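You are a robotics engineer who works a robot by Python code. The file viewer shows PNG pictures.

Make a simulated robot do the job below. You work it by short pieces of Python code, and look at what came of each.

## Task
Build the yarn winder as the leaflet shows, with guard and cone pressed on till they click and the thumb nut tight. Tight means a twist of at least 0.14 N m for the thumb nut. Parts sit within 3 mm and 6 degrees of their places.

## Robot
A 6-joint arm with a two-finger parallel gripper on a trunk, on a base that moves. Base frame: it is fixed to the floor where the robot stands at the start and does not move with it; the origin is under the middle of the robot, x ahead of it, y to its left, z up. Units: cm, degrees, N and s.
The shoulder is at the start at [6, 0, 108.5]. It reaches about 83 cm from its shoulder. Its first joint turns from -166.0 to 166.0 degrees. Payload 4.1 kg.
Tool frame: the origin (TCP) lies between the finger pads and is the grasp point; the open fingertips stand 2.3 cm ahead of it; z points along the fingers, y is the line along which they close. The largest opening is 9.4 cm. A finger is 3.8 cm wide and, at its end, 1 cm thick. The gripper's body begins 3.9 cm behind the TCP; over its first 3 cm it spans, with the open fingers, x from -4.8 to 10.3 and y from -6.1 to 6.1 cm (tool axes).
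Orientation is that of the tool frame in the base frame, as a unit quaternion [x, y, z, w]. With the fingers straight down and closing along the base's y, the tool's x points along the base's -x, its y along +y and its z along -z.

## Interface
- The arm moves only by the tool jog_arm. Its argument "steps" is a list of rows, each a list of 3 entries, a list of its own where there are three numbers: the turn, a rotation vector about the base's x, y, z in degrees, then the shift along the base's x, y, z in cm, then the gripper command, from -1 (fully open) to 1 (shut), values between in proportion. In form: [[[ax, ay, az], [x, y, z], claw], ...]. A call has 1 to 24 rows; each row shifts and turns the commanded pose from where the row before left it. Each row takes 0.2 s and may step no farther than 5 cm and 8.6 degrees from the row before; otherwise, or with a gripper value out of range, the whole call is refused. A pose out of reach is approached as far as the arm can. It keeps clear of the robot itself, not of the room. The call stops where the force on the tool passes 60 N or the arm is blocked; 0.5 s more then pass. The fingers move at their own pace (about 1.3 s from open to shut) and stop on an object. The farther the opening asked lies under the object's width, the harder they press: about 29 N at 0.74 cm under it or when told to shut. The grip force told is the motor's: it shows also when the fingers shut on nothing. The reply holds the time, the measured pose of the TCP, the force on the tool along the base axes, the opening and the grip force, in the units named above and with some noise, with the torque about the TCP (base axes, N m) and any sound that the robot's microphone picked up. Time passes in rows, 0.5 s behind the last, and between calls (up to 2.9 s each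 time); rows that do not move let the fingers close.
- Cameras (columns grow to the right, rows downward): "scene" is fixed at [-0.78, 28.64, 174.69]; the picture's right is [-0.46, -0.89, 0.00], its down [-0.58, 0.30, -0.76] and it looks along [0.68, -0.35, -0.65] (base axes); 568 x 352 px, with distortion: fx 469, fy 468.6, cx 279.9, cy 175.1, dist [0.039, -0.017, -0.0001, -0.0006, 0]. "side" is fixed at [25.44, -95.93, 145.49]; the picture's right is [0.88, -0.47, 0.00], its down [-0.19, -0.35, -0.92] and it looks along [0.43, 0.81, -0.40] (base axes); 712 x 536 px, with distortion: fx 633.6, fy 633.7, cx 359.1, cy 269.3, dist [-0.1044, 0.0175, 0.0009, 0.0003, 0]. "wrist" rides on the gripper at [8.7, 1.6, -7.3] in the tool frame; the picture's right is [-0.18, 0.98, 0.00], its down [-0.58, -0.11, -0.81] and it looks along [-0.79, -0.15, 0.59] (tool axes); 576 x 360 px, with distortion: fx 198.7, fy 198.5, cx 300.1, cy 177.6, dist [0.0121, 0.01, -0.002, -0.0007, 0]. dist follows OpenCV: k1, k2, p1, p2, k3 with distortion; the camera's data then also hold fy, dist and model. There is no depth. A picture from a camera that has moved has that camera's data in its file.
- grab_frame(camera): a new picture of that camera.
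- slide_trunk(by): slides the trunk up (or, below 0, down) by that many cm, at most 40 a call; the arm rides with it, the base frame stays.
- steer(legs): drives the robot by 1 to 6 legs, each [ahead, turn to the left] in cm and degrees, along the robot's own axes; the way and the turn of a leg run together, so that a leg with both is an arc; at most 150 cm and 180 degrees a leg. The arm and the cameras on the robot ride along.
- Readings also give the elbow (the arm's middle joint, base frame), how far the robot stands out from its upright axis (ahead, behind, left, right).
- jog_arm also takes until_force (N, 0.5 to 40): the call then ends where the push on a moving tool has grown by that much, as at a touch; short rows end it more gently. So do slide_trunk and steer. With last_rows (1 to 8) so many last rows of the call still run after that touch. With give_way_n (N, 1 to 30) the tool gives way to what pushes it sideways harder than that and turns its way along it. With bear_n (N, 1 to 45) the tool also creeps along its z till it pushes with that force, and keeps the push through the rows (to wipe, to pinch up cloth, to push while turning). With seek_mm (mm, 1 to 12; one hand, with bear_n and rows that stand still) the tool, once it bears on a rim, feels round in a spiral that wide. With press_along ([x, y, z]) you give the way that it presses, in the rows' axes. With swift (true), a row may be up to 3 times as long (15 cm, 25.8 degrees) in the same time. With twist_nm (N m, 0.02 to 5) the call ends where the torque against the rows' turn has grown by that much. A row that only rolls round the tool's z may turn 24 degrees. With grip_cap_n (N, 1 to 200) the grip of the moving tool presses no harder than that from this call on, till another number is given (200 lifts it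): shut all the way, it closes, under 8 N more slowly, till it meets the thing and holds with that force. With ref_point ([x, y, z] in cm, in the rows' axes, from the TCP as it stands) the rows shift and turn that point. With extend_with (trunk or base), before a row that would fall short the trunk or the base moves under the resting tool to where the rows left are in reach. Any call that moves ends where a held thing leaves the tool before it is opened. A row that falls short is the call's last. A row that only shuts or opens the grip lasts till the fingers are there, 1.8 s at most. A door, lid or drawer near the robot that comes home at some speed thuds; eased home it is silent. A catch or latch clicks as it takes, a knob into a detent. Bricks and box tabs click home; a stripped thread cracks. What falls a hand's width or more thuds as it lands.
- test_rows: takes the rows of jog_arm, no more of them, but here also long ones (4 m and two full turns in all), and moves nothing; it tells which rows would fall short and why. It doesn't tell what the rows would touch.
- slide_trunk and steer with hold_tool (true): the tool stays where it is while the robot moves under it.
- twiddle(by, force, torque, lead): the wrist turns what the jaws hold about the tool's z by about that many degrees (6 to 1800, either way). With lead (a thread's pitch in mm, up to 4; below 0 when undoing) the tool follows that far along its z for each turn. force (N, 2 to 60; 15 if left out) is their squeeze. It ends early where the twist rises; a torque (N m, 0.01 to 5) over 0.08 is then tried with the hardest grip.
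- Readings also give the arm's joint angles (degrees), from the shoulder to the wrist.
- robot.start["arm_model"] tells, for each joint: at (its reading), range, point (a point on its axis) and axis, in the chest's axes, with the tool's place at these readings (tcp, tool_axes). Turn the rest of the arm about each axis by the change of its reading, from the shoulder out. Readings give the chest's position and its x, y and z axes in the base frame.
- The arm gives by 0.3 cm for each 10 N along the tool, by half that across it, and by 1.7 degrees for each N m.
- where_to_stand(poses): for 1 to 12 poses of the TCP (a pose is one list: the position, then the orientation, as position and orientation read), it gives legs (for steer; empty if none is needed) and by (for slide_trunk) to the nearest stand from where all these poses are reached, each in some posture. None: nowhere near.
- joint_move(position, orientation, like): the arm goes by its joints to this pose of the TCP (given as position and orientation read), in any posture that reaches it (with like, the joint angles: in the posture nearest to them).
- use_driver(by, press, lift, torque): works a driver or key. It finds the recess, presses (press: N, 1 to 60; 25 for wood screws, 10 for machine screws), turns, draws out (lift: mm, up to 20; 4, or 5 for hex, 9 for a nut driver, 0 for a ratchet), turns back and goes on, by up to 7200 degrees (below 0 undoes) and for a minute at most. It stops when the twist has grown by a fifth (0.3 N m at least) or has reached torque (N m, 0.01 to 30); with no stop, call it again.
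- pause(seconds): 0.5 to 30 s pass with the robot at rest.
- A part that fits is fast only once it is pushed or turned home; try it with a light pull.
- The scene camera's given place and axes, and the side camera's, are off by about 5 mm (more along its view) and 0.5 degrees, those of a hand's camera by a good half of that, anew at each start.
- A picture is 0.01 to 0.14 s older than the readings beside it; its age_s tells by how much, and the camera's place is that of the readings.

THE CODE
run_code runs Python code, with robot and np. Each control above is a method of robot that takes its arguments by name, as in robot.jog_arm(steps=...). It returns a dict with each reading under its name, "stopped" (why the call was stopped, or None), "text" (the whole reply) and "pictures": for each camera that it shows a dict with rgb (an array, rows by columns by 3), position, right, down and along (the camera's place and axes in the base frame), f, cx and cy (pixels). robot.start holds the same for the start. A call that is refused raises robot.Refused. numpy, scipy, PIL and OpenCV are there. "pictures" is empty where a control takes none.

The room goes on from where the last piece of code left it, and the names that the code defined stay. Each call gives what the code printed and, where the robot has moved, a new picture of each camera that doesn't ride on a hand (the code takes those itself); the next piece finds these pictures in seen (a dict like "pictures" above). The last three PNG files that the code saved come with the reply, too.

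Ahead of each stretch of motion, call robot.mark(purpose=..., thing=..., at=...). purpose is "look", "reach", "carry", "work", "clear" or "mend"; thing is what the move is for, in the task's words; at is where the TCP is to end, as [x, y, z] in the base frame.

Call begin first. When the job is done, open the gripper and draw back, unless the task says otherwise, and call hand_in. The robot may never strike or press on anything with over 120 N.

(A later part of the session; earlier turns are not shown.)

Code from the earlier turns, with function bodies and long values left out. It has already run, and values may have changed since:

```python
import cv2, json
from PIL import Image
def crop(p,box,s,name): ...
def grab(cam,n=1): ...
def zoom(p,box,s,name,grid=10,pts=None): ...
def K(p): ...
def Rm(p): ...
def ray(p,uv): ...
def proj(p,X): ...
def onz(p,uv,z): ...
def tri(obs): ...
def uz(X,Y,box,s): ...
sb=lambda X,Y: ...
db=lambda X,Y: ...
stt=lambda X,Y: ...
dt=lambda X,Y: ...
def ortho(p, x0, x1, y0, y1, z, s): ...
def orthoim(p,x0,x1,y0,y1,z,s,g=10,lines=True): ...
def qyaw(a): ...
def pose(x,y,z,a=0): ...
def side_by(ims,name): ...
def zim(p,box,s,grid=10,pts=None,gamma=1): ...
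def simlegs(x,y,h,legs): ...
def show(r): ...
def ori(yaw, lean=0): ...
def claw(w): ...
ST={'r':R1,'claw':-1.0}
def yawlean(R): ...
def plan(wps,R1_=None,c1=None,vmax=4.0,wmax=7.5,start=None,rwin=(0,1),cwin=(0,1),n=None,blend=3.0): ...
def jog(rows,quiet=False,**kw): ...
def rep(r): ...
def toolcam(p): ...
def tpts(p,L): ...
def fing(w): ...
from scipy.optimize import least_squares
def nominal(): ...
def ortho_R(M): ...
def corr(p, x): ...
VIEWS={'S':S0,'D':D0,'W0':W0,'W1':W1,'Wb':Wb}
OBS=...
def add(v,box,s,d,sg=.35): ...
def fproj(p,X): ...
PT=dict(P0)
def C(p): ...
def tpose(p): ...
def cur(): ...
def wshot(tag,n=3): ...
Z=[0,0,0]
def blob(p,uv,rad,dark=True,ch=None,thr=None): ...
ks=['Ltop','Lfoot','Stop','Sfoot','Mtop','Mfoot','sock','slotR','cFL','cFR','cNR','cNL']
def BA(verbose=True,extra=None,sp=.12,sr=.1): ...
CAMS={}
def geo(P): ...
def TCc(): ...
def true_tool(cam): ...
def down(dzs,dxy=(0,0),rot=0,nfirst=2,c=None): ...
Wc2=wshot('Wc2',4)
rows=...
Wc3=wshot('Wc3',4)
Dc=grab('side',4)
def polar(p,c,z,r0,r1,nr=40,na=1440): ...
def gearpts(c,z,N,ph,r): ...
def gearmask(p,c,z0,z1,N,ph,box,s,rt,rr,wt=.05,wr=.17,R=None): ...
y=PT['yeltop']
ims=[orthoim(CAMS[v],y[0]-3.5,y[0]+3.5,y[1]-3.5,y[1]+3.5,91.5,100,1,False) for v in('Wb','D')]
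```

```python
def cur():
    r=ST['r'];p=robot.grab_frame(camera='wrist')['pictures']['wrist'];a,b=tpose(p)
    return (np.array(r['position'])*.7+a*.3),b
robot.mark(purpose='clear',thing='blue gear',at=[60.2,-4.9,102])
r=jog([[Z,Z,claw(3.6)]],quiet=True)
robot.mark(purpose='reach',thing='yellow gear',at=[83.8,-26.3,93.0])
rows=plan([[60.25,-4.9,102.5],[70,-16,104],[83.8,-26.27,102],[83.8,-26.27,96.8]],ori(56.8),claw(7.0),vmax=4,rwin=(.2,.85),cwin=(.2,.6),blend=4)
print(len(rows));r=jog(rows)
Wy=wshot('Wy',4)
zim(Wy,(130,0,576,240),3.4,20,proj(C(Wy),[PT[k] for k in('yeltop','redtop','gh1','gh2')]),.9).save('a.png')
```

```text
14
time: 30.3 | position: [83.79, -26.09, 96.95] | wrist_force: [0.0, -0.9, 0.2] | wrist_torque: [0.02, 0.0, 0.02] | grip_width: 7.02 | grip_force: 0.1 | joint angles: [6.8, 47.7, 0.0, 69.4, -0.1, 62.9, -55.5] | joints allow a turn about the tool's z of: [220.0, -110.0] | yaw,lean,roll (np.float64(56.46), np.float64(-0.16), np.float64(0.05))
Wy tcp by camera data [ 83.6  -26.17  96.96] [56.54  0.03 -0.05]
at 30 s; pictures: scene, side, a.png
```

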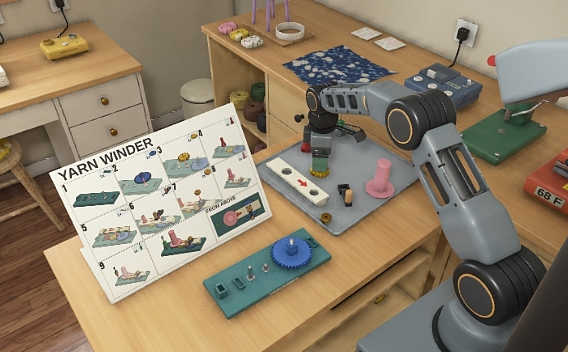

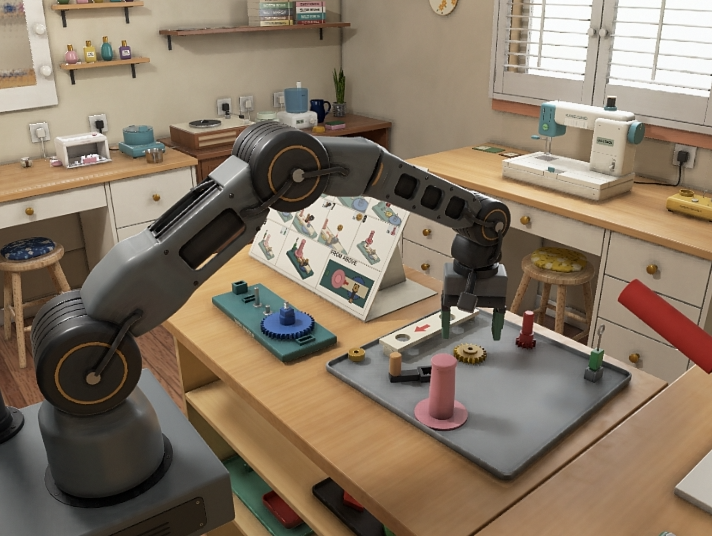

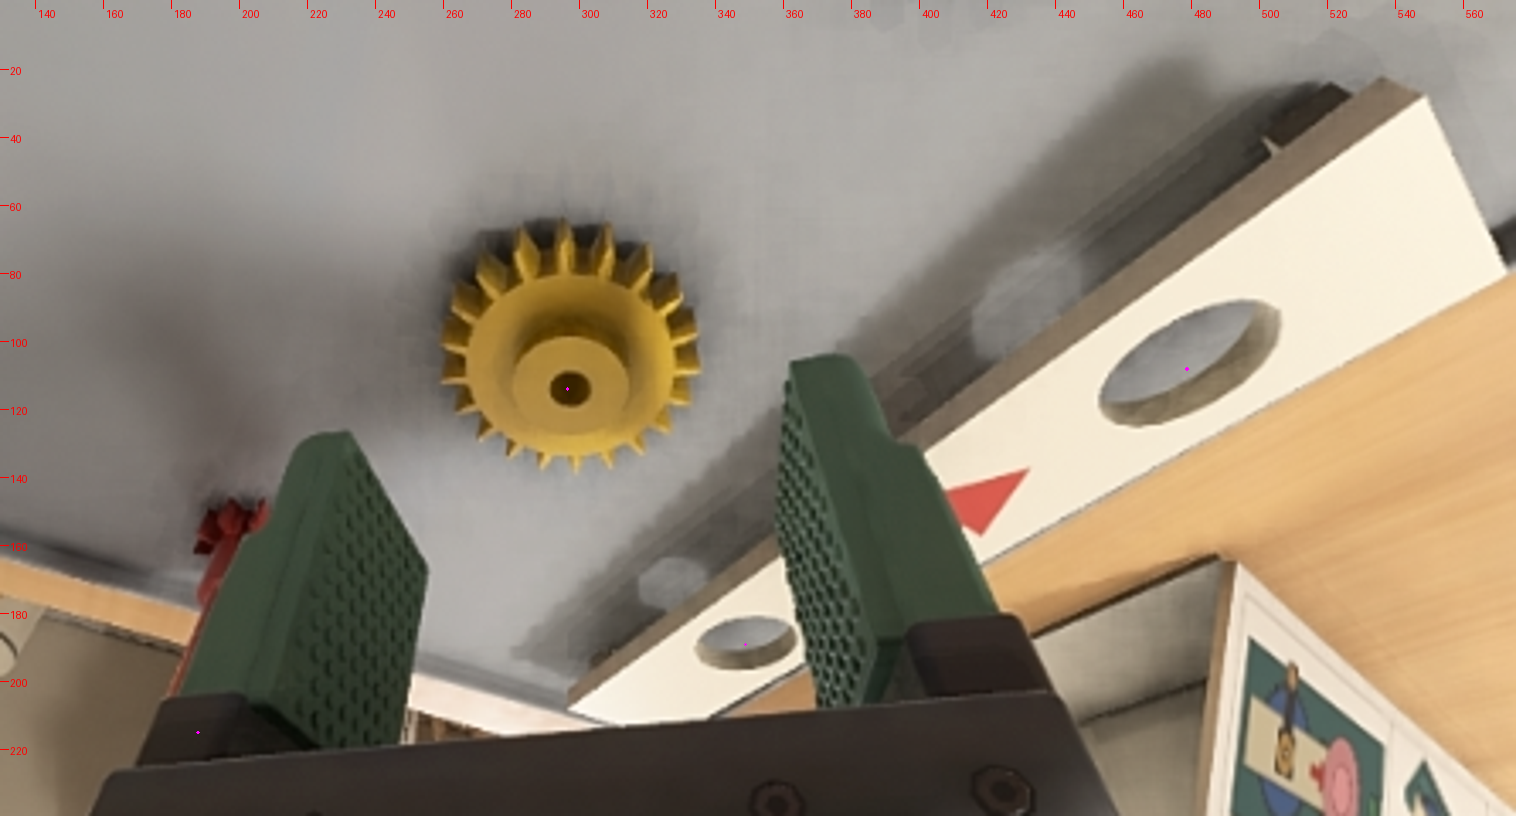

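```python
from scipy.ndimage import map_coordinates
def edge_find(p,uv,nrm,half=3.0):
    img=p['rgb'].astype(float);ts=np.arange(-half-.5,half+.51,.125)
    S=uv[:,None,:]+ts[None,:,None]*nrm[:,None,:]
    tn=np.c_[-nrm[:,1],nrm[:,0]]
    v=sum(np.stack([map_coordinates(img[...,c],[S[...,1]+k*tn[:,None,1],S[...,0]+k*tn[:,None,0]],order=3,mode='nearest') for c in range(3)],-1) for k in(-.5,.5))/2
    g=np.linalg.norm(v[:,8:]-v[:,:-8],axis=2);tt=ts[4:-4]
    i=g.argmax(1);ok=(i>0)&(i<g.shape[1]-1)
    return uv+tt[i][:,None]*nrm,g.max(1),ok
def fitcirc(p,c,r,arc=(0,360),half=2.5,n=72,gmin=6,fixr=False,it=3):
    c=np.array(c,float)
    arcs=arc if np.ndim(arc)>1 else [arc]
    a=np.radians(np.concatenate([np.linspace(u,v,max(4,int(n*(v-u)/360)),endpoint=False) for u,v in arcs]));e=np.c_[np.cos(a),np.sin(a),0*a];t=np.c_[-np.sin(a),np.cos(a),0*a]
    for k in range(it):
        uv=fproj(p,c+r*e);d=fproj(p,c+r*e+.01*t)-uv;nr=np.c_[d[:,1],-d[:,0]];nr/=np.linalg.norm(nr,axis=1)[:,None]
        q,g,ok=edge_find(p,uv,nr,half if k==0 else min(half,1.5));ok&=g>gmin
        f=lambda x:((fproj(p,np.r_[x[:2],c[2]]+(r if fixr else x[2])*e)-q)*nr).sum(1)[ok]
        s=least_squares(f,[c[0],c[1],r],loss='cauchy',f_scale=.25);c[:2]=s.x[:2];r=r if fixr else s.x[2]
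    return dict(c=c,r=r,uv=fproj(p,c)[0],rms=np.median(np.abs(s.fun)),n=ok.sum(),pts=q[ok])
def Cm(p):
    q=C(p)
    if 'tcp' in p: q['position']=q['position']+(p['tcp']-tpose(p)[0])/2
    return q
def setobs(v,k,uv,sg=.25):
    OBS[:]=[o for o in OBS if not(o[0]==v and o[1]==k)];OBS.append((v,k,np.array(uv,float),sg))
def circobs(v,k,r,c=None,sg=.25,**kw):
    cam=CAMS.get(v) or C(VIEWS[v]);f=fitcirc(cam,PT[k] if c is None else c,r,**kw)
    print(v,k,f['c'],'r %.3f med %.2f n %d'%(f['r'],f['rms'],f['n']),f['uv']);setobs(v,k,f['uv'],sg);return f['pts']
pts=[circobs('Wy','yeltop',.43),circobs('Wy','gh1',1.4,half=3),circobs('Wy','gh2',1.25,half=3)]
for k,rr in(('yeltop',.43),('gh1',1.4),('gh2',1.25)): circobs('Wb',k,rr,sg=.3)
for v in('Wb','Wb2'): circobs(v,'bluetop',.43)
add('Wy',(130,0),3.4,dict(g3=(1426,96,.8),g2=(567,711,.8)))
sd=BA(extra=geo,sp=.09)
t,R=true_tool(CAMS['Wy']);print('tcp',t,yawlean(R),'yellow',PT['yeltop'],'in tool',R.inv().apply(PT['yeltop']-t))
P=polar(CAMS['Wy'],PT['yeltop'],91.5,2.3,2.6).astype(float);P=(P[...,0]-P[...,2]).mean(0);a=np.radians(np.arange(1440)/4);zc=(P-P.mean())@np.exp(20j*a);print(np.degrees(np.angle(zc))/20%18)
y=PT['yeltop'];orthoim(CAMS['Wy'],y[0]-3.5,y[0]+3.5,y[1]-3.5,y[1]+3.5,91.5,100,1,False).save('b.png')
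zim(Wy,(250,50,520,210),5,20,np.vstack(pts),.9).save('a.png')
```

```text
Wy yeltop [ 83.78 -26.22  91.96] r 0.422 med 0.01 n 72 [297.34 114.1 ]
Wy gh1 [ 85.73 -16.89  93.04] r 1.470 med 0.00 n 66 [348.94 189.24]
Wy gh2 [ 75.   -19.29  93.03] r 1.277 med 0.11 n 72 [478.06 108.06]
Wb yeltop [ 83.85 -26.21  91.96] r 0.406 med 0.03 n 72 [389.6  144.82]
Wb gh1 [ 85.78 -16.89  93.04] r 1.459 med 0.06 n 72 [428.03 183.89]
Wb gh2 [ 75.03 -19.28  93.03] r 1.270 med 0.11 n 72 [526.78 117.56]
Wb bluetop [ 83.08 -38.98  94.22] r 0.428 med 0.01 n 72 [292.98 101.05]
Wb2 bluetop [ 83.07 -38.98  94.22] r 0.436 med 0.13 n 72 [301.84 154.3 ]
cost 29.527819315468683 S [-0.    0.1   0.    0.13 -0.26  0.02] D [ 0.1   0.34 -0.79  0.08  0.21  0.24]
W [ 0.02 -0.29  0.49 -0.3   0.39  0.08] sd [0.02 0.08 0.11 0.12 0.1  0.09] fing [ 1.79  0.07  2.25  2.51 -4.78  2.18  3.96] cam in tool [ 8.43  1.53 -6.79]
S []
D []
W0 fit-cam [-0.06  0.01  0.02] read-cam [-0.1  -0.02 -0.02] rot [-0.04  0.04  0.02] W0 [('yeltop', [0.0, 0.7])]
W1 fit-cam [0.03 0.08 0.02] read-cam [-0.01  0.05  0.04] rot [-0.05  0.03 -0.03] W1 []
Wb fit-cam [ 0.04  0.05 -0.02] read-cam [ 0.03  0.1  -0.02] rot [ 0.01 -0.01 -0.01] Wb []
Wb2 fit-cam [ 0.04 -0.12 -0.04] read-cam [ 0.05 -0.23 -0.11] rot [-0.01 -0.   -0.  ] Wb2 []
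Wc fit-cam [-0.07 -0.12 -0.12] read-cam [-0.08 -0.19 -0.15] rot [ 0.04 -0.02  0.02] Wc []
Wy fit-cam [0.06 0.01 0.01] read-cam [ 0.19  0.08 -0.01] rot [0.02 0.01 0.02] Wy []
tcp [ 83.66 -26.16  96.96] (np.float64(56.54), np.float64(0.01), np.float64(-0.08)) yellow [ 83.84 -26.21  91.96] in tool [-0.06 -0.18  5.  ]
12.565990539108938
at 30 s; pictures: b.png, a.png
```

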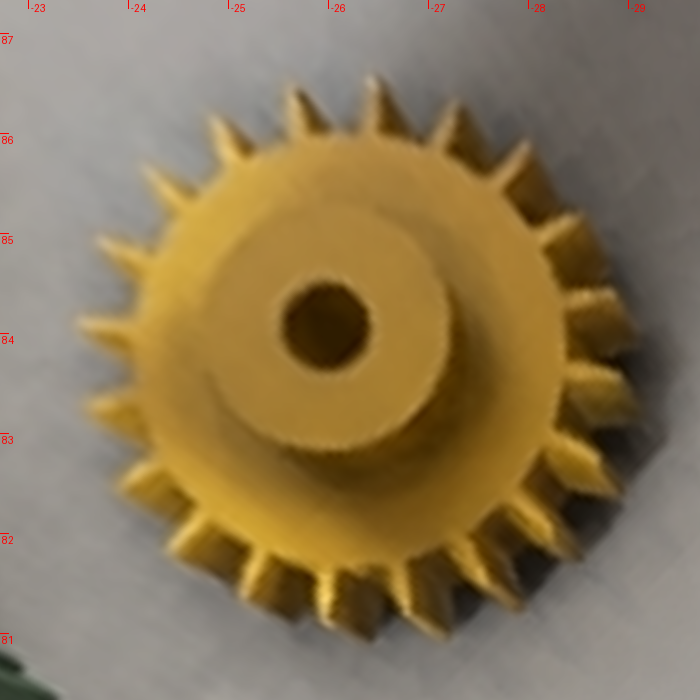

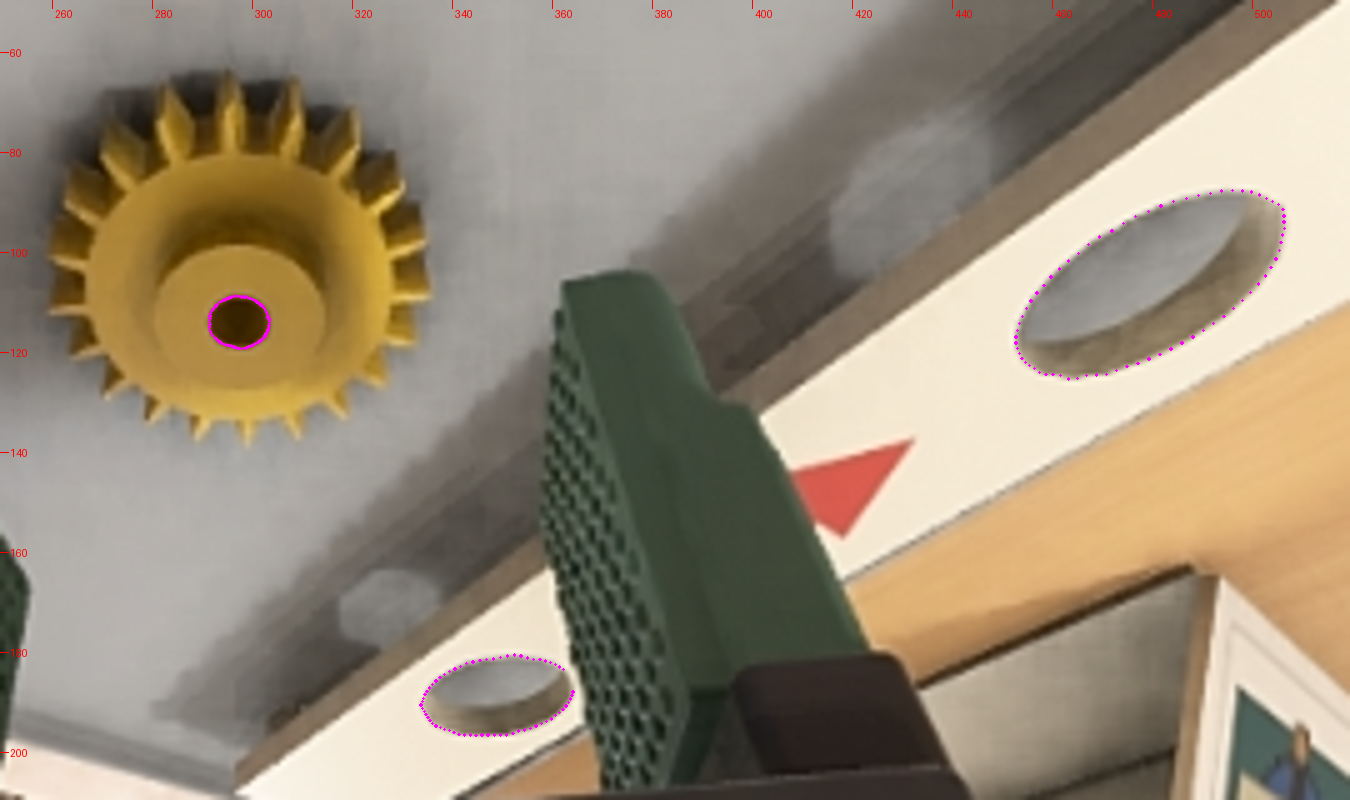

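```python
def cur():
    r=ST['r'];p=robot.grab_frame(camera='wrist')['pictures']['wrist'];a,b=tpose(p)
    return (np.array(r['position'])+a)/2,b
rows=plan([[83.84,-26.21,95.2],[83.84,-26.21,93.02]],ori(57.6),claw(6.6),vmax=1.3,start=(t,R),rwin=(0,.6))
r=jog(rows+[[Z,Z,claw(6.6)],[Z,Z,1.0]])
Wy2=wshot('Wy2',4)
zim(Wy2,(200,70,400,230),6,10,None,.8).save('a.png')
f=fitcirc(Cm(Wy2),PT['yeltop'],.425);print(f['c'],f['r'],f['uv'],f['rms'])
```

```text
time: 32.8 | position: [83.74, -26.15, 92.81] | wrist_force: [0.4, -0.2, 0.2] | mean force: [-0.14, 0.18, 0.25] | wrist_torque: [-0.01, 0.02, 0.01] | grip_width: 5.25 | grip_force: 28.8 | joint angles: [6.9, 51.4, 0.0, 70.1, -0.1, 58.5, -56.9] | joints allow a turn about the tool's z of: [230.0, -110.0] | yaw,lean,roll (np.float64(57.74), np.float64(-0.06), np.float64(0.1))
Wy2 tcp by camera data [ 83.69 -26.3   92.93] [57.89 -0.08 -0.16]
[ 83.76 -26.14  91.96] 0.4226590932238221 [300.21 158.03] 0.06269564873114
at 33 s; pictures: scene, side, a.png
```

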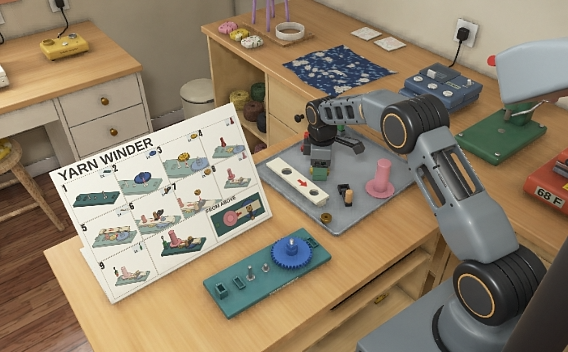

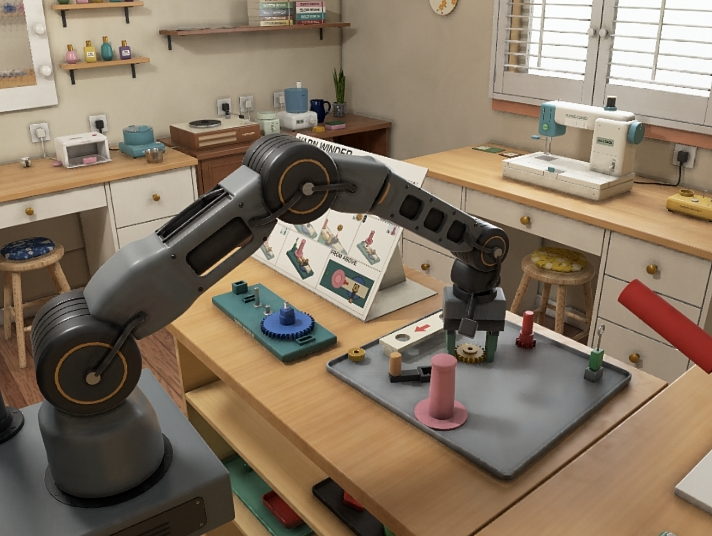

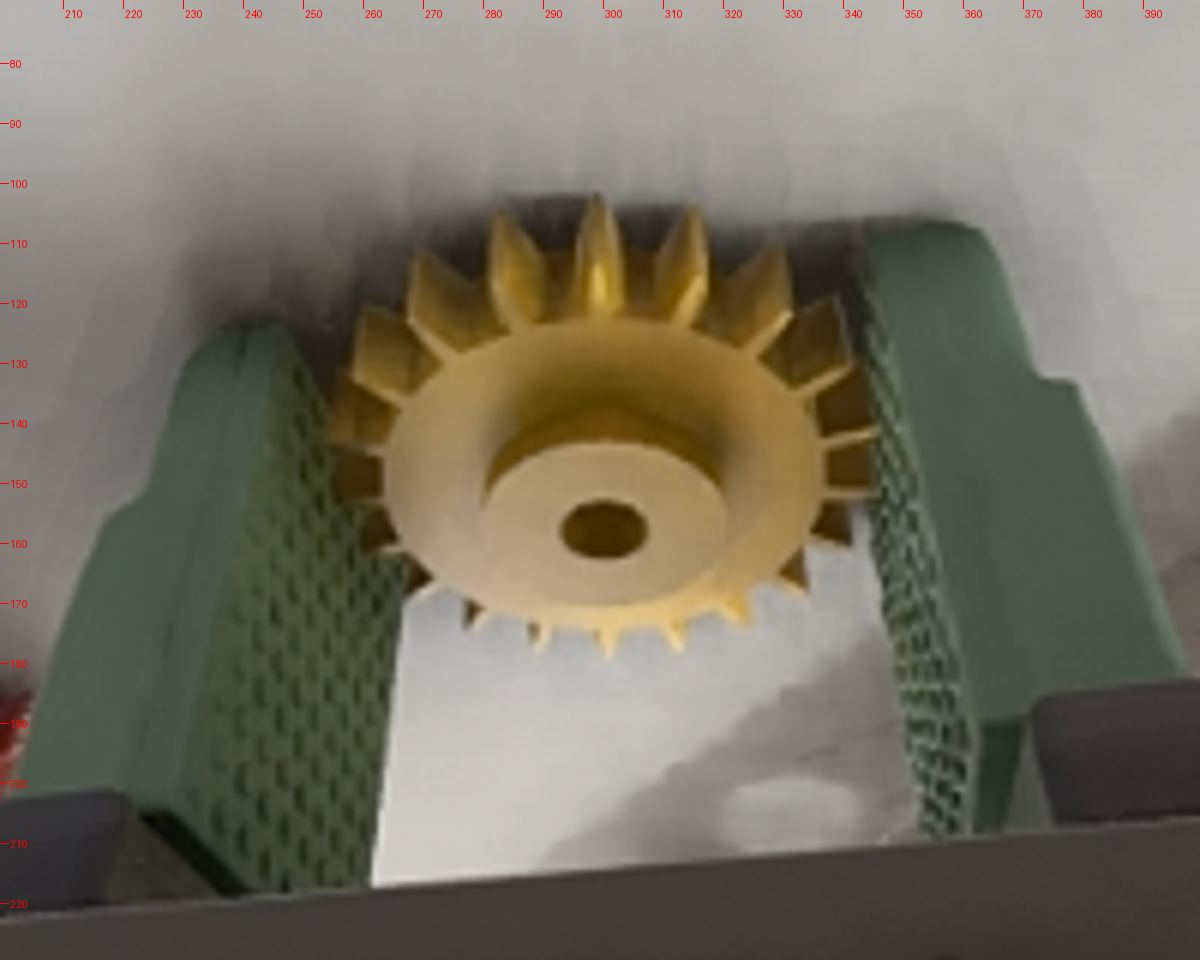

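```python
hy=fitcirc(TCc()|{'rgb':Wy2['rgb']},[0,0,.92],.425);print(hy['c'],hy['r'])
tgt=np.r_[PT['Stop'][:2],96.3]-ori(89.4).apply([hy['c'][0],hy['c'][1],0]);print(tgt)
robot.mark(purpose='carry',thing='yellow gear',at=[float(tgt[0]),float(tgt[1]),94.3])
rows=plan([[83.7,-26.2,101],[68,-12,102.5],[tgt[0],tgt[1],101.5],tgt],ori(89.4),vmax=3.5,rwin=(.15,.8),blend=4)
print(len(rows));r=jog(rows)
Wy3=wshot('Wy3',4);Dc=grab('side',4);Sc=grab('scene',4)
zim(Wy3,(100,0,500,240),3.6,20,proj(Cm(Wy3),[PT[k] for k in ks]),.9).save('a.png')
side_by([zim(Dc,(225,250,325,350),7,10,proj(C(Dc),[PT[k] for k in ks])),zim(Sc,(220,210,320,310),7,10,proj(C(Sc),[PT[k] for k in ks]))],'b.png')
```

```text
[-0.1  -0.    0.92] 0.42372305736984966
[59.32  1.95 96.3 ]
19
time: 36.9 | position: [59.37, 1.9, 96.21] | wrist_force: [-0.1, -0.4, -0.3] | wrist_torque: [-0.01, 0.02, -0.02] | grip_width: 5.25 | grip_force: 29.0 | joint angles: [-33.6, 26.3, 0.0, 108.0, -0.3, 45.3, -47.4] | joints allow a turn about the tool's z of: [220.0, -120.0] | yaw,lean,roll (np.float64(89.03), np.float64(0.08), np.float64(0.4))
Wy3 tcp by camera data [59.41  1.89 96.34] [89.13  0.23  0.36]
at 37 s; pictures: scene, side, a.png, b.png
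```

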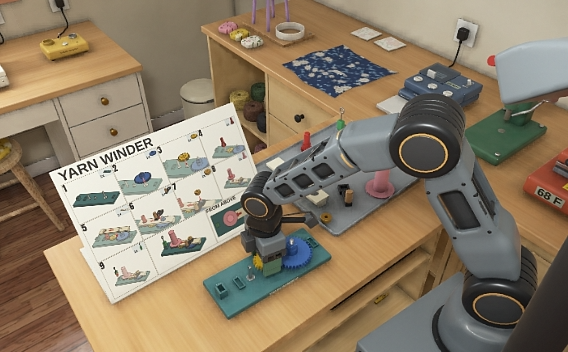

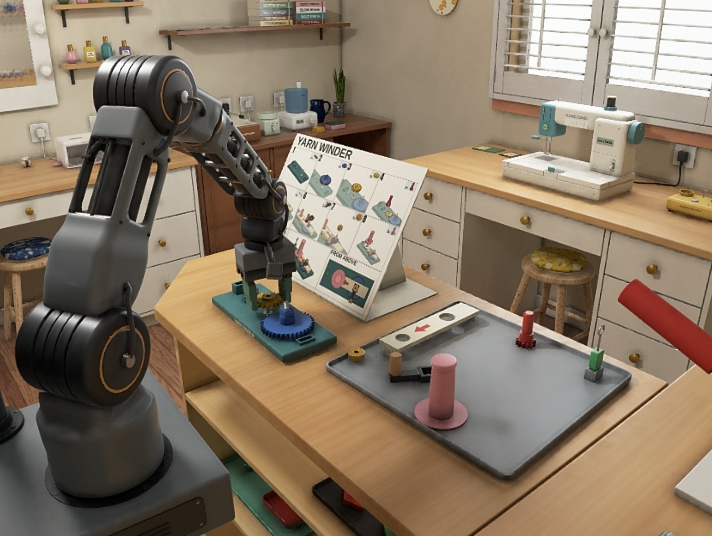

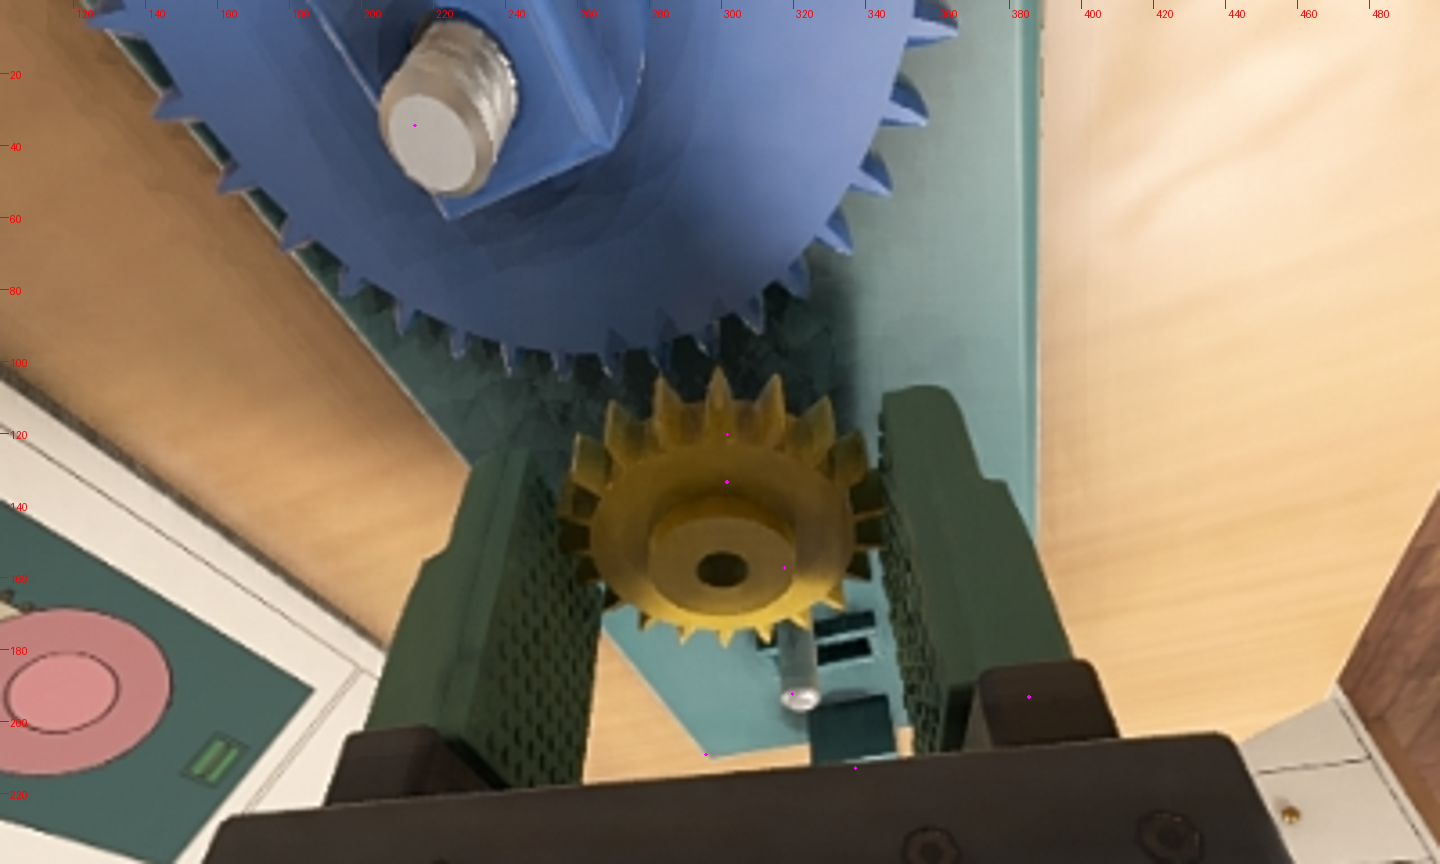

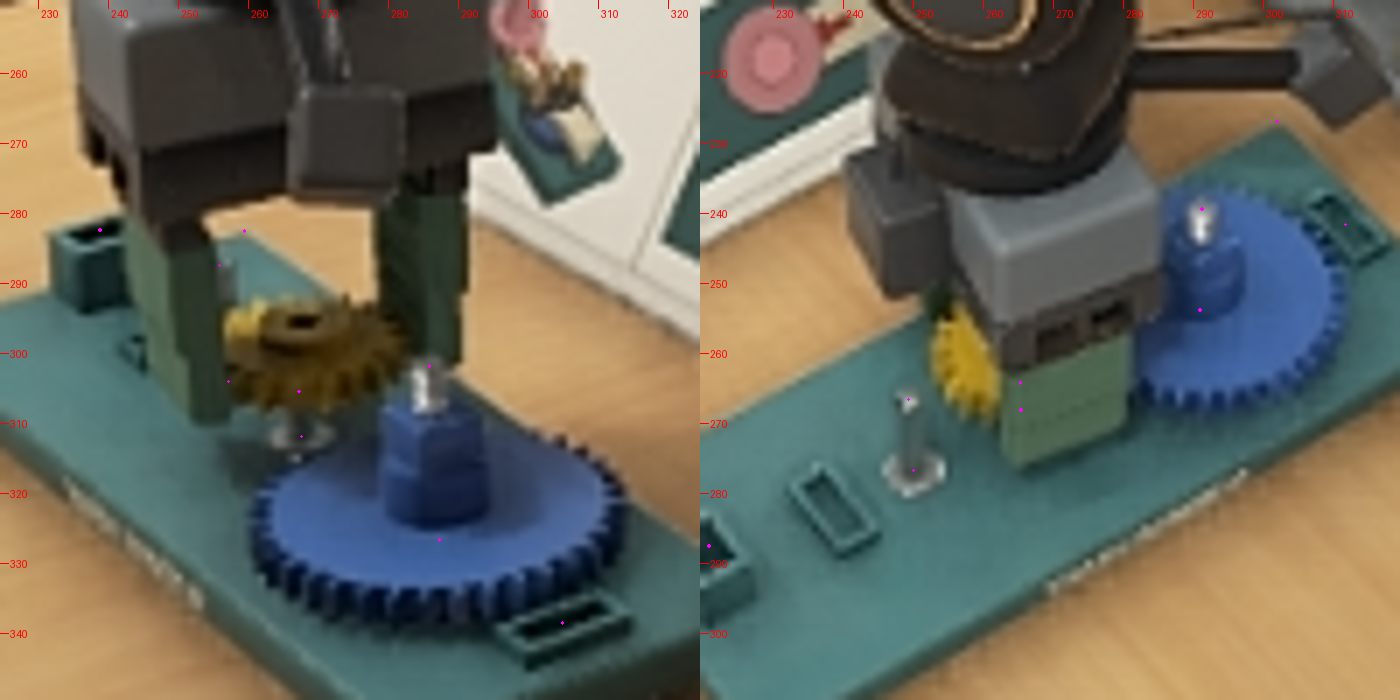

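```python
def seedc(v,k,uv,z=None):
    cam=CAMS.get(v) or C(VIEWS[v]);return onz(cam,np.array(uv,float),PT[k][2] if z is None else z)
pts=[circobs('Wy3','Ltop',.31,seedc('Wy3','Ltop',uz(433,142,(100,0),3.6)),half=2)]
add('Wy3',(100,0),3.6,dict(Mtop=(801,697,.5)))
p3=[circobs('Wc3','Sfoot',.9,seedc('Wc3','Sfoot',uz(941,264,(130,20),3.4)),arc=(70,300)),circobs('Wc3','Mfoot',1.0,seedc('Wc3','Mfoot',uz(1178,222,(130,20),3.4)),arc=(80,330)),
    circobs('Wc3','Mtop',.33,seedc('Wc3','Mtop',uz(1299,345,(130,20),3.4)),half=1.2,sg=.5),circobs('Wc3','nuttop',.3,seedc('Wc3','nuttop',uz(133,529,(130,20),3.4)),half=2)]
add('Wc3',(130,20),3.4,dict(Stop=(961,307,.5),Ltop=(583,511,.5)))
circobs('Wc','Sfoot',.9,arc=(70,300));circobs('Wc','Mfoot',1.0,arc=(80,330))
PT['Lgear']=PT['Lfoot']+[0,0,1.0]
pts.append(circobs('Wy3','Lgear',4.19,arc=[(-20,75),(115,200)],half=4,n=200,sg=.4))
p3.append(circobs('Wc3','Lgear',4.19,arc=(95,285),half=3,n=200,sg=.4))
def geo2(P): return np.r_[geo(P),(P['Lgear']-P['Lfoot'])[:2]/.03]
sd=BA(extra=geo2,sp=.09)
for k in['Ltop','Lfoot','Lgear','Sfoot','Stop','Mfoot','Mtop']:print(k,PT[k],sd[k])
t,R=true_tool(CAMS['Wy3']);hy=fitcirc(TCc()|{'rgb':Wy3['rgb']},[-.1,0,.92],.425);print(hy['c'],hy['r'])
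print(t,yawlean(R),'bore bottom',t+R.apply(hy['c']+[0,0,1.5]),'post',PT['Stop'])
zim(Wy3,(100,0,400,220),4,20,np.vstack(pts),.7).save('a.png')
zim(Wc3,(130,20,576,240),3.4,20,np.vstack(p3),.8).save('c.png')
ims=[orthoim(CAMS['Wy3'],55,65,-5,5,PT['Lgear'][2],70,1,False),orthoim(CAMS['Wy3'],55,65,-5,5,t[2]-1.4,70,1,False)]
side_by([Image.fromarray((255*(np.array(i)/255.)**.6).astype(np.uint8)) for i in ims],'b.png')
```

```text
Wy3 Ltop [60.34 -4.72 96.76] r 0.312 med 0.12 n 71 [219.68  39.95]
Wc3 Sfoot [59.29  2.22 91.91] r 0.826 med 0.13 n 46 [406.2   97.51]
Wc3 Mfoot [58.71  6.13 91.9 ] r 0.903 med 0.14 n 21 [475.77  85.67]
Wc3 Mtop [58.72  6.14 95.35] r 0.392 med 0.22 n 65 [511.23 121.94]
Wc3 nuttop [ 66.94 -17.8   91.97] r 0.378 med 0.12 n 72 [168.94 175.15]
Wc Sfoot [59.33  2.05 91.91] r 0.840 med 0.11 n 46 [385.39  58.05]
Wc Mfoot [58.73  6.   91.9 ] r 0.838 med 0.12 n 49 [439.91  46.88]
Wy3 Lgear [60.28 -4.75 92.9 ] r 4.233 med 0.10 n 78 [243.48  -3.98]
Wc3 Lgear [60.43 -4.7  92.9 ] r 4.183 med 0.13 n 98 [300.42 124.95]
cost 33.77166988690065 S [ 0.    0.09 -0.06  0.12 -0.27  0.  ] D [ 0.09  0.23 -0.89  0.05  0.19  0.27]
W [ 0.02 -0.29  0.43 -0.32  0.39  0.09] sd [0.02 0.08 0.1  0.11 0.09 0.08] fing [ 1.8   0.08  2.26  2.53 -4.81  2.18  3.97] cam in tool [ 8.47  1.54 -6.82]
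S []
D []
W0 fit-cam [-0.06  0.02  0.02] read-cam [-0.1  -0.02 -0.02] rot [-0.03  0.05  0.02] W0 [('yeltop', [0.0, 0.7])]
W1 fit-cam [0.01 0.07 0.03] read-cam [-0.01  0.05  0.04] rot [-0.03  0.04 -0.03] W1 []
Wb fit-cam [ 0.05  0.06 -0.03] read-cam [ 0.03  0.1  -0.02] rot [ 0.01 -0.01 -0.01] Wb []
Wb2 fit-cam [ 0.04 -0.11 -0.04] read-cam [ 0.05 -0.23 -0.11] rot [-0.01 -0.    0.  ] Wb2 []
Wc fit-cam [-0.08 -0.09 -0.13] read-cam [-0.08 -0.19 -0.15] rot [ 0.05 -0.02  0.01] Wc []
Wc3 fit-cam [-0.02 -0.14  0.03] read-cam [ 0.09 -0.18 -0.03] rot [-0.   -0.01  0.03] Wc3 []
Wy fit-cam [0.07 0.04 0.  ] read-cam [ 0.19  0.08 -0.01] rot [0.02 0.01 0.02] Wy []
Wy3 fit-cam [ 0.07 -0.03 -0.1 ] read-cam [-0.04  0.01 -0.13] rot [-0.01 -0.03 -0.01] Wy3 []
Ltop [60.33 -4.84 96.86] [0.07 0.06 0.13]
Lfoot [60.32 -4.84 91.93] [0.07 0.06 0.13]
Lgear [60.31 -4.85 93.02] [0.07 0.06 0.14]
Sfoot [59.27  2.09 91.93] [0.07 0.07 0.13]
Stop [59.28  2.08 93.23] [0.07 0.07 0.13]
Mfoot [58.68  6.03 91.93] [0.07 0.08 0.13]
Mtop [58.68  6.03 95.39] [0.07 0.08 0.13]
[-0.1  -0.    0.92] 0.4247830121258693
[59.48  1.87 96.24] (np.float64(89.1), np.float64(0.24), np.float64(0.38)) bore bottom [59.5   1.98 93.82] post [59.28  2.08 93.23]
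at 37 s; pictures: a.png, c.png, b.png
```

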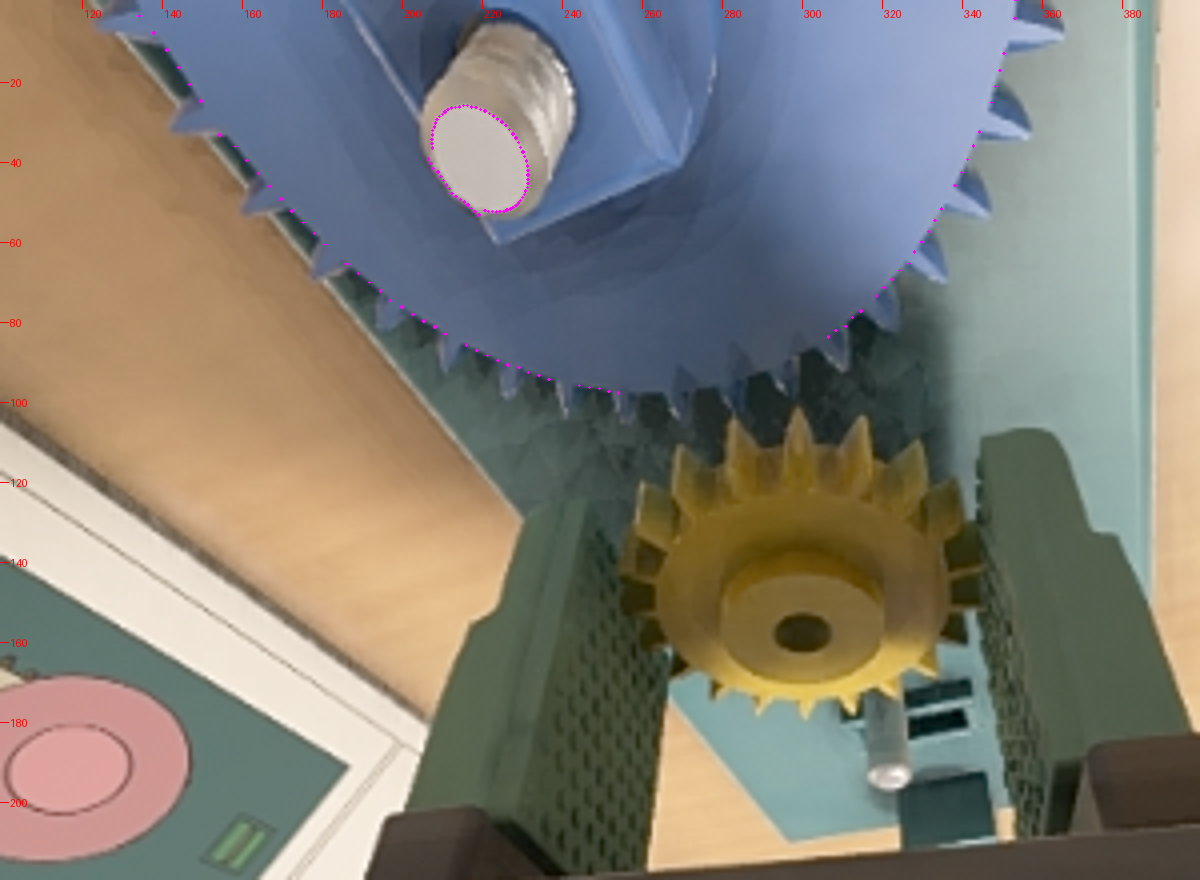

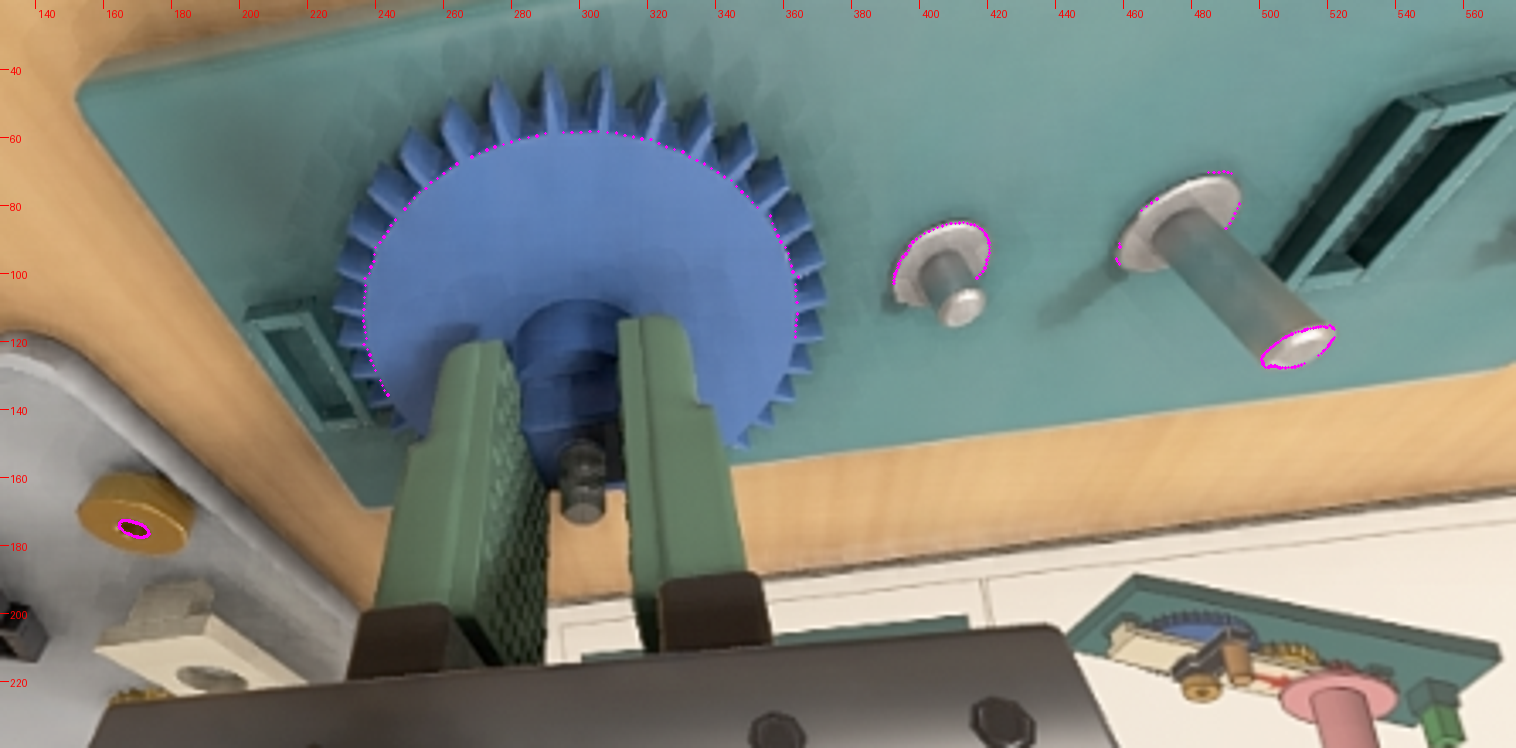

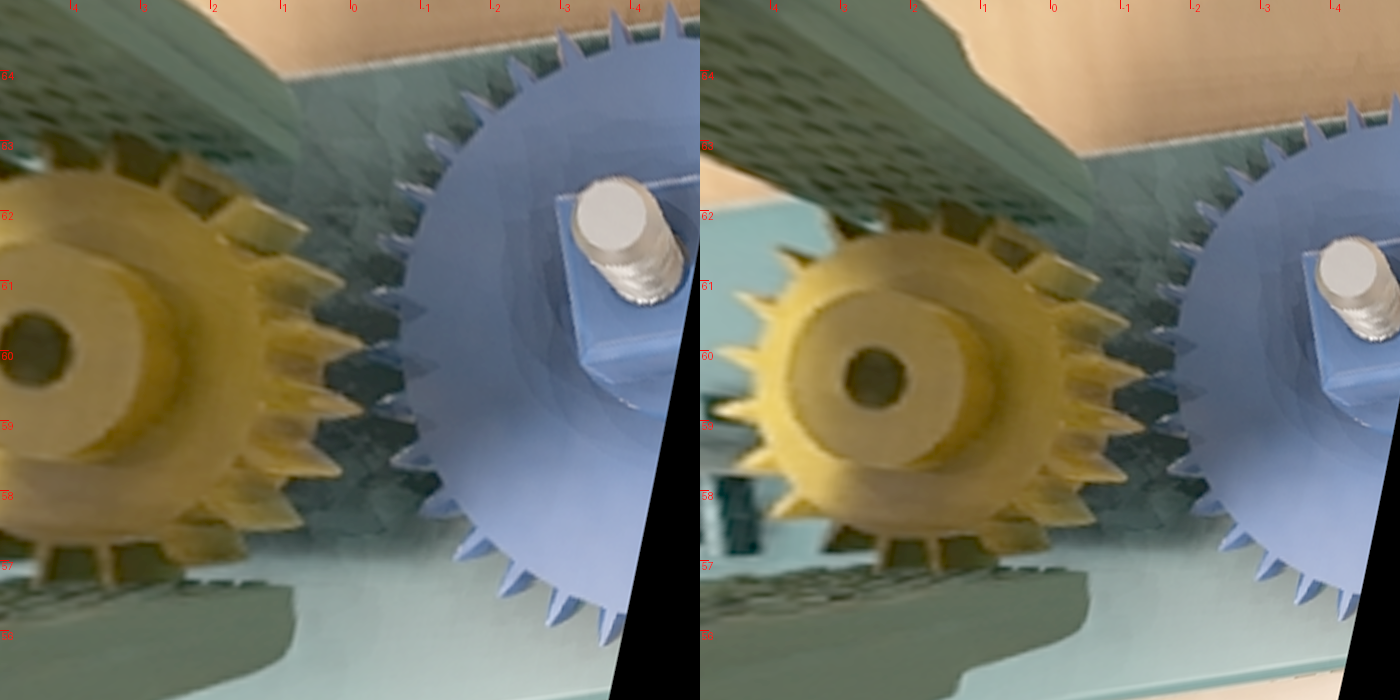

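```python
rows=down([.1,.1,.12,.12,.12,.15,.2,.2,.2,.2,.2,.15,.12,.12,.1,.1],(-.21,.10),rot=.3)
print(sum(x[1][2] for x in rows))
r=jog(rows,until_force=4)
Wy4=wshot('Wy4',4)
zim(Wy4,(100,0,500,240),3.6,20,None,.7).save('a.png')
```

```text
-2.3
time: 40.5 | position: [59.34, 2.08, 94.35] | wrist_force: [-0.2, -0.7, 1.0] | wrist_torque: [0.01, 0.02, -0.01] | grip_width: 5.25 | grip_force: 28.9 | joint angles: [-33.9, 28.4, 0.0, 108.7, -0.3, 42.6, -47.6] | joints allow a turn about the tool's z of: [220.0, -120.0] | stopped in row 16: the force on the tool changed by as much as was asked; the commanded pose now lies on the row's line, as far along as the tool got | yaw,lean,roll (np.float64(89.51), np.float64(0.16), np.float64(0.32))
Wy4 tcp by camera data [59.32  1.87 94.47] [89.64  0.12  0.38]
at 41 s; pictures: scene, side, a.png
```

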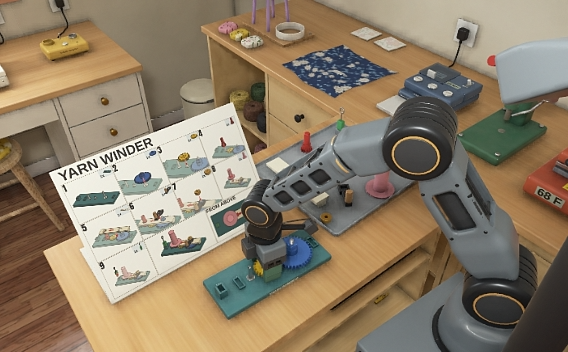

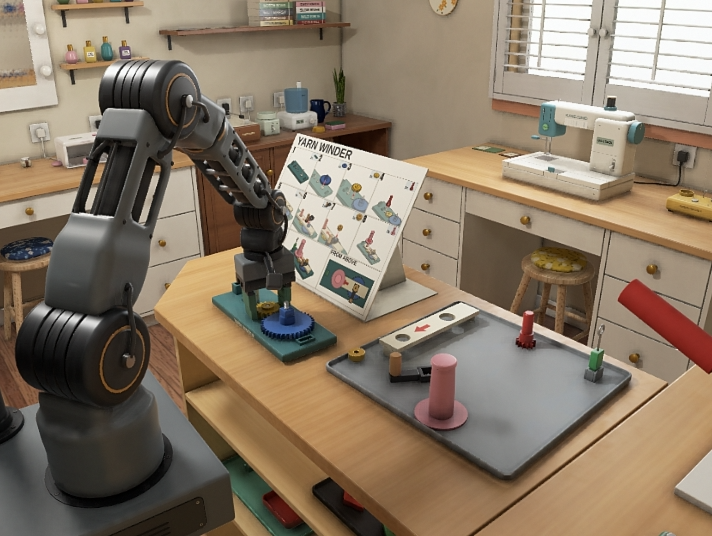

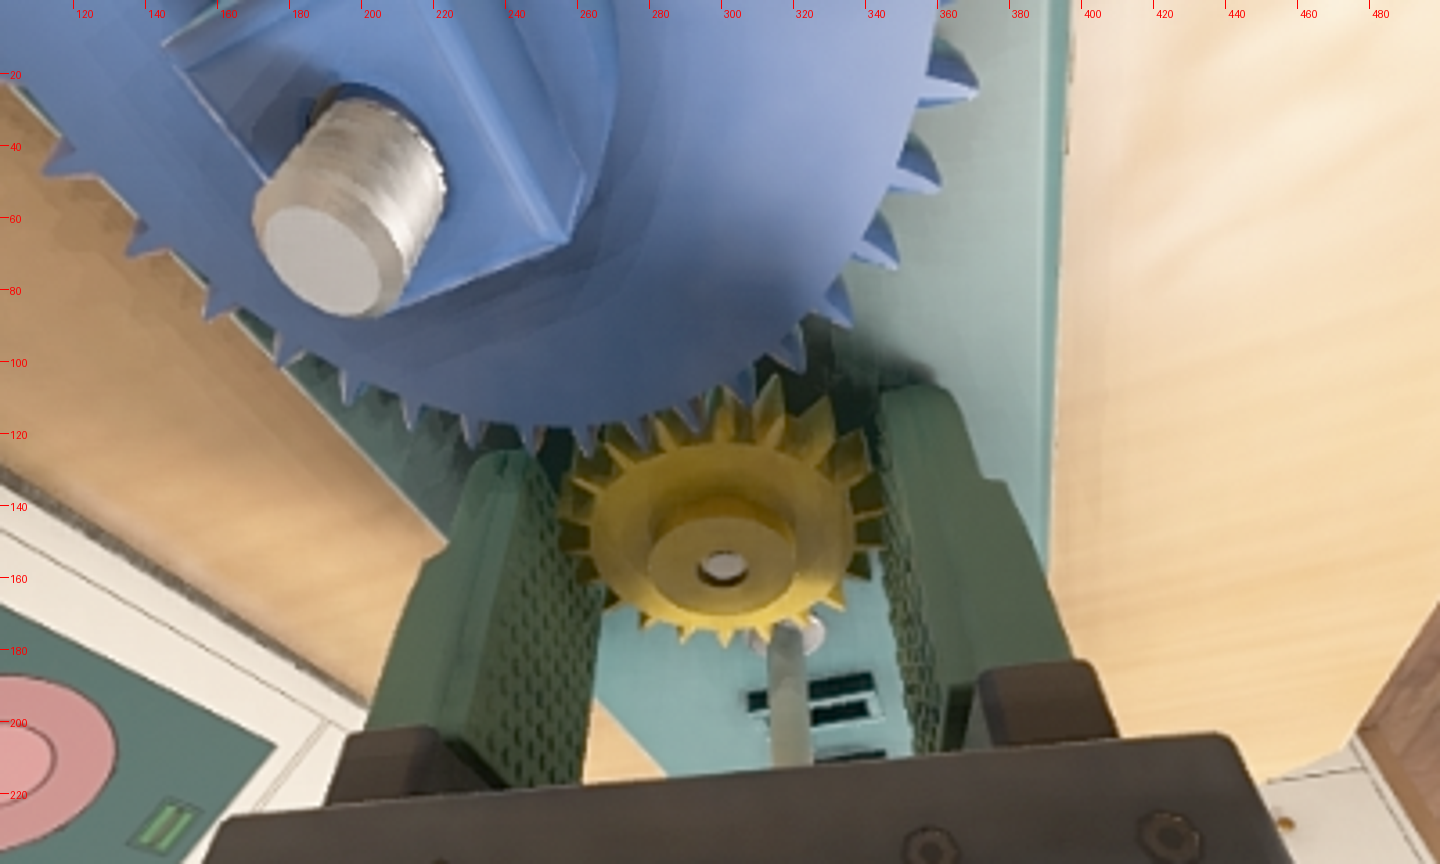

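```python
print(PT['redtop'])
rt=PT['redtop']
robot.mark(purpose='clear',thing='yellow gear',at=[59.3,2.0,101])
r=jog([[Z,Z,claw(6.6)]],quiet=True)
robot.mark(purpose='reach',thing='red spindle',at=[float(rt[0]),float(rt[1]),96.3])
rows=plan([[59.33,2,102.5],[70,-13,104],[rt[0]-1.5,rt[1],103.5],[rt[0],rt[1],99.3]],ori(0,20),claw(4.5),vmax=4,rwin=(.15,.9),cwin=(.3,.7),blend=4)
print(len(rows),robot.test_rows(steps=rows)['text']);r=jog(rows)
Wr=wshot('Wr',4)
zim(Wr,(100,0,500,240),3.6,20,proj(Cm(Wr),[PT[k] for k in('redtop','ring','greentop','gh1')]),.9).save('a.png')
```

```text
[ 94.35 -27.93  96.76]
20 every row is in reach
time: 45.8 | position: [94.29, -27.77, 99.15] | wrist_force: [-0.8, -0.9, 0.6] | wrist_torque: [0.0, -0.02, 0.0] | grip_width: 4.46 | grip_force: 0.2 | joint angles: [8.5, 58.0, 0.0, 48.4, 0.3, 53.6, -0.8] | joints allow a turn about the tool's z of: [170.0, -170.0] | yaw,lean,roll (np.float64(-0.11), np.float64(19.92), np.float64(-0.02))
Wr tcp by camera data [ 94.28 -27.54  99.27] [ 0.07 19.92 -0.02]
at 46 s; pictures: scene, side, a.png
```

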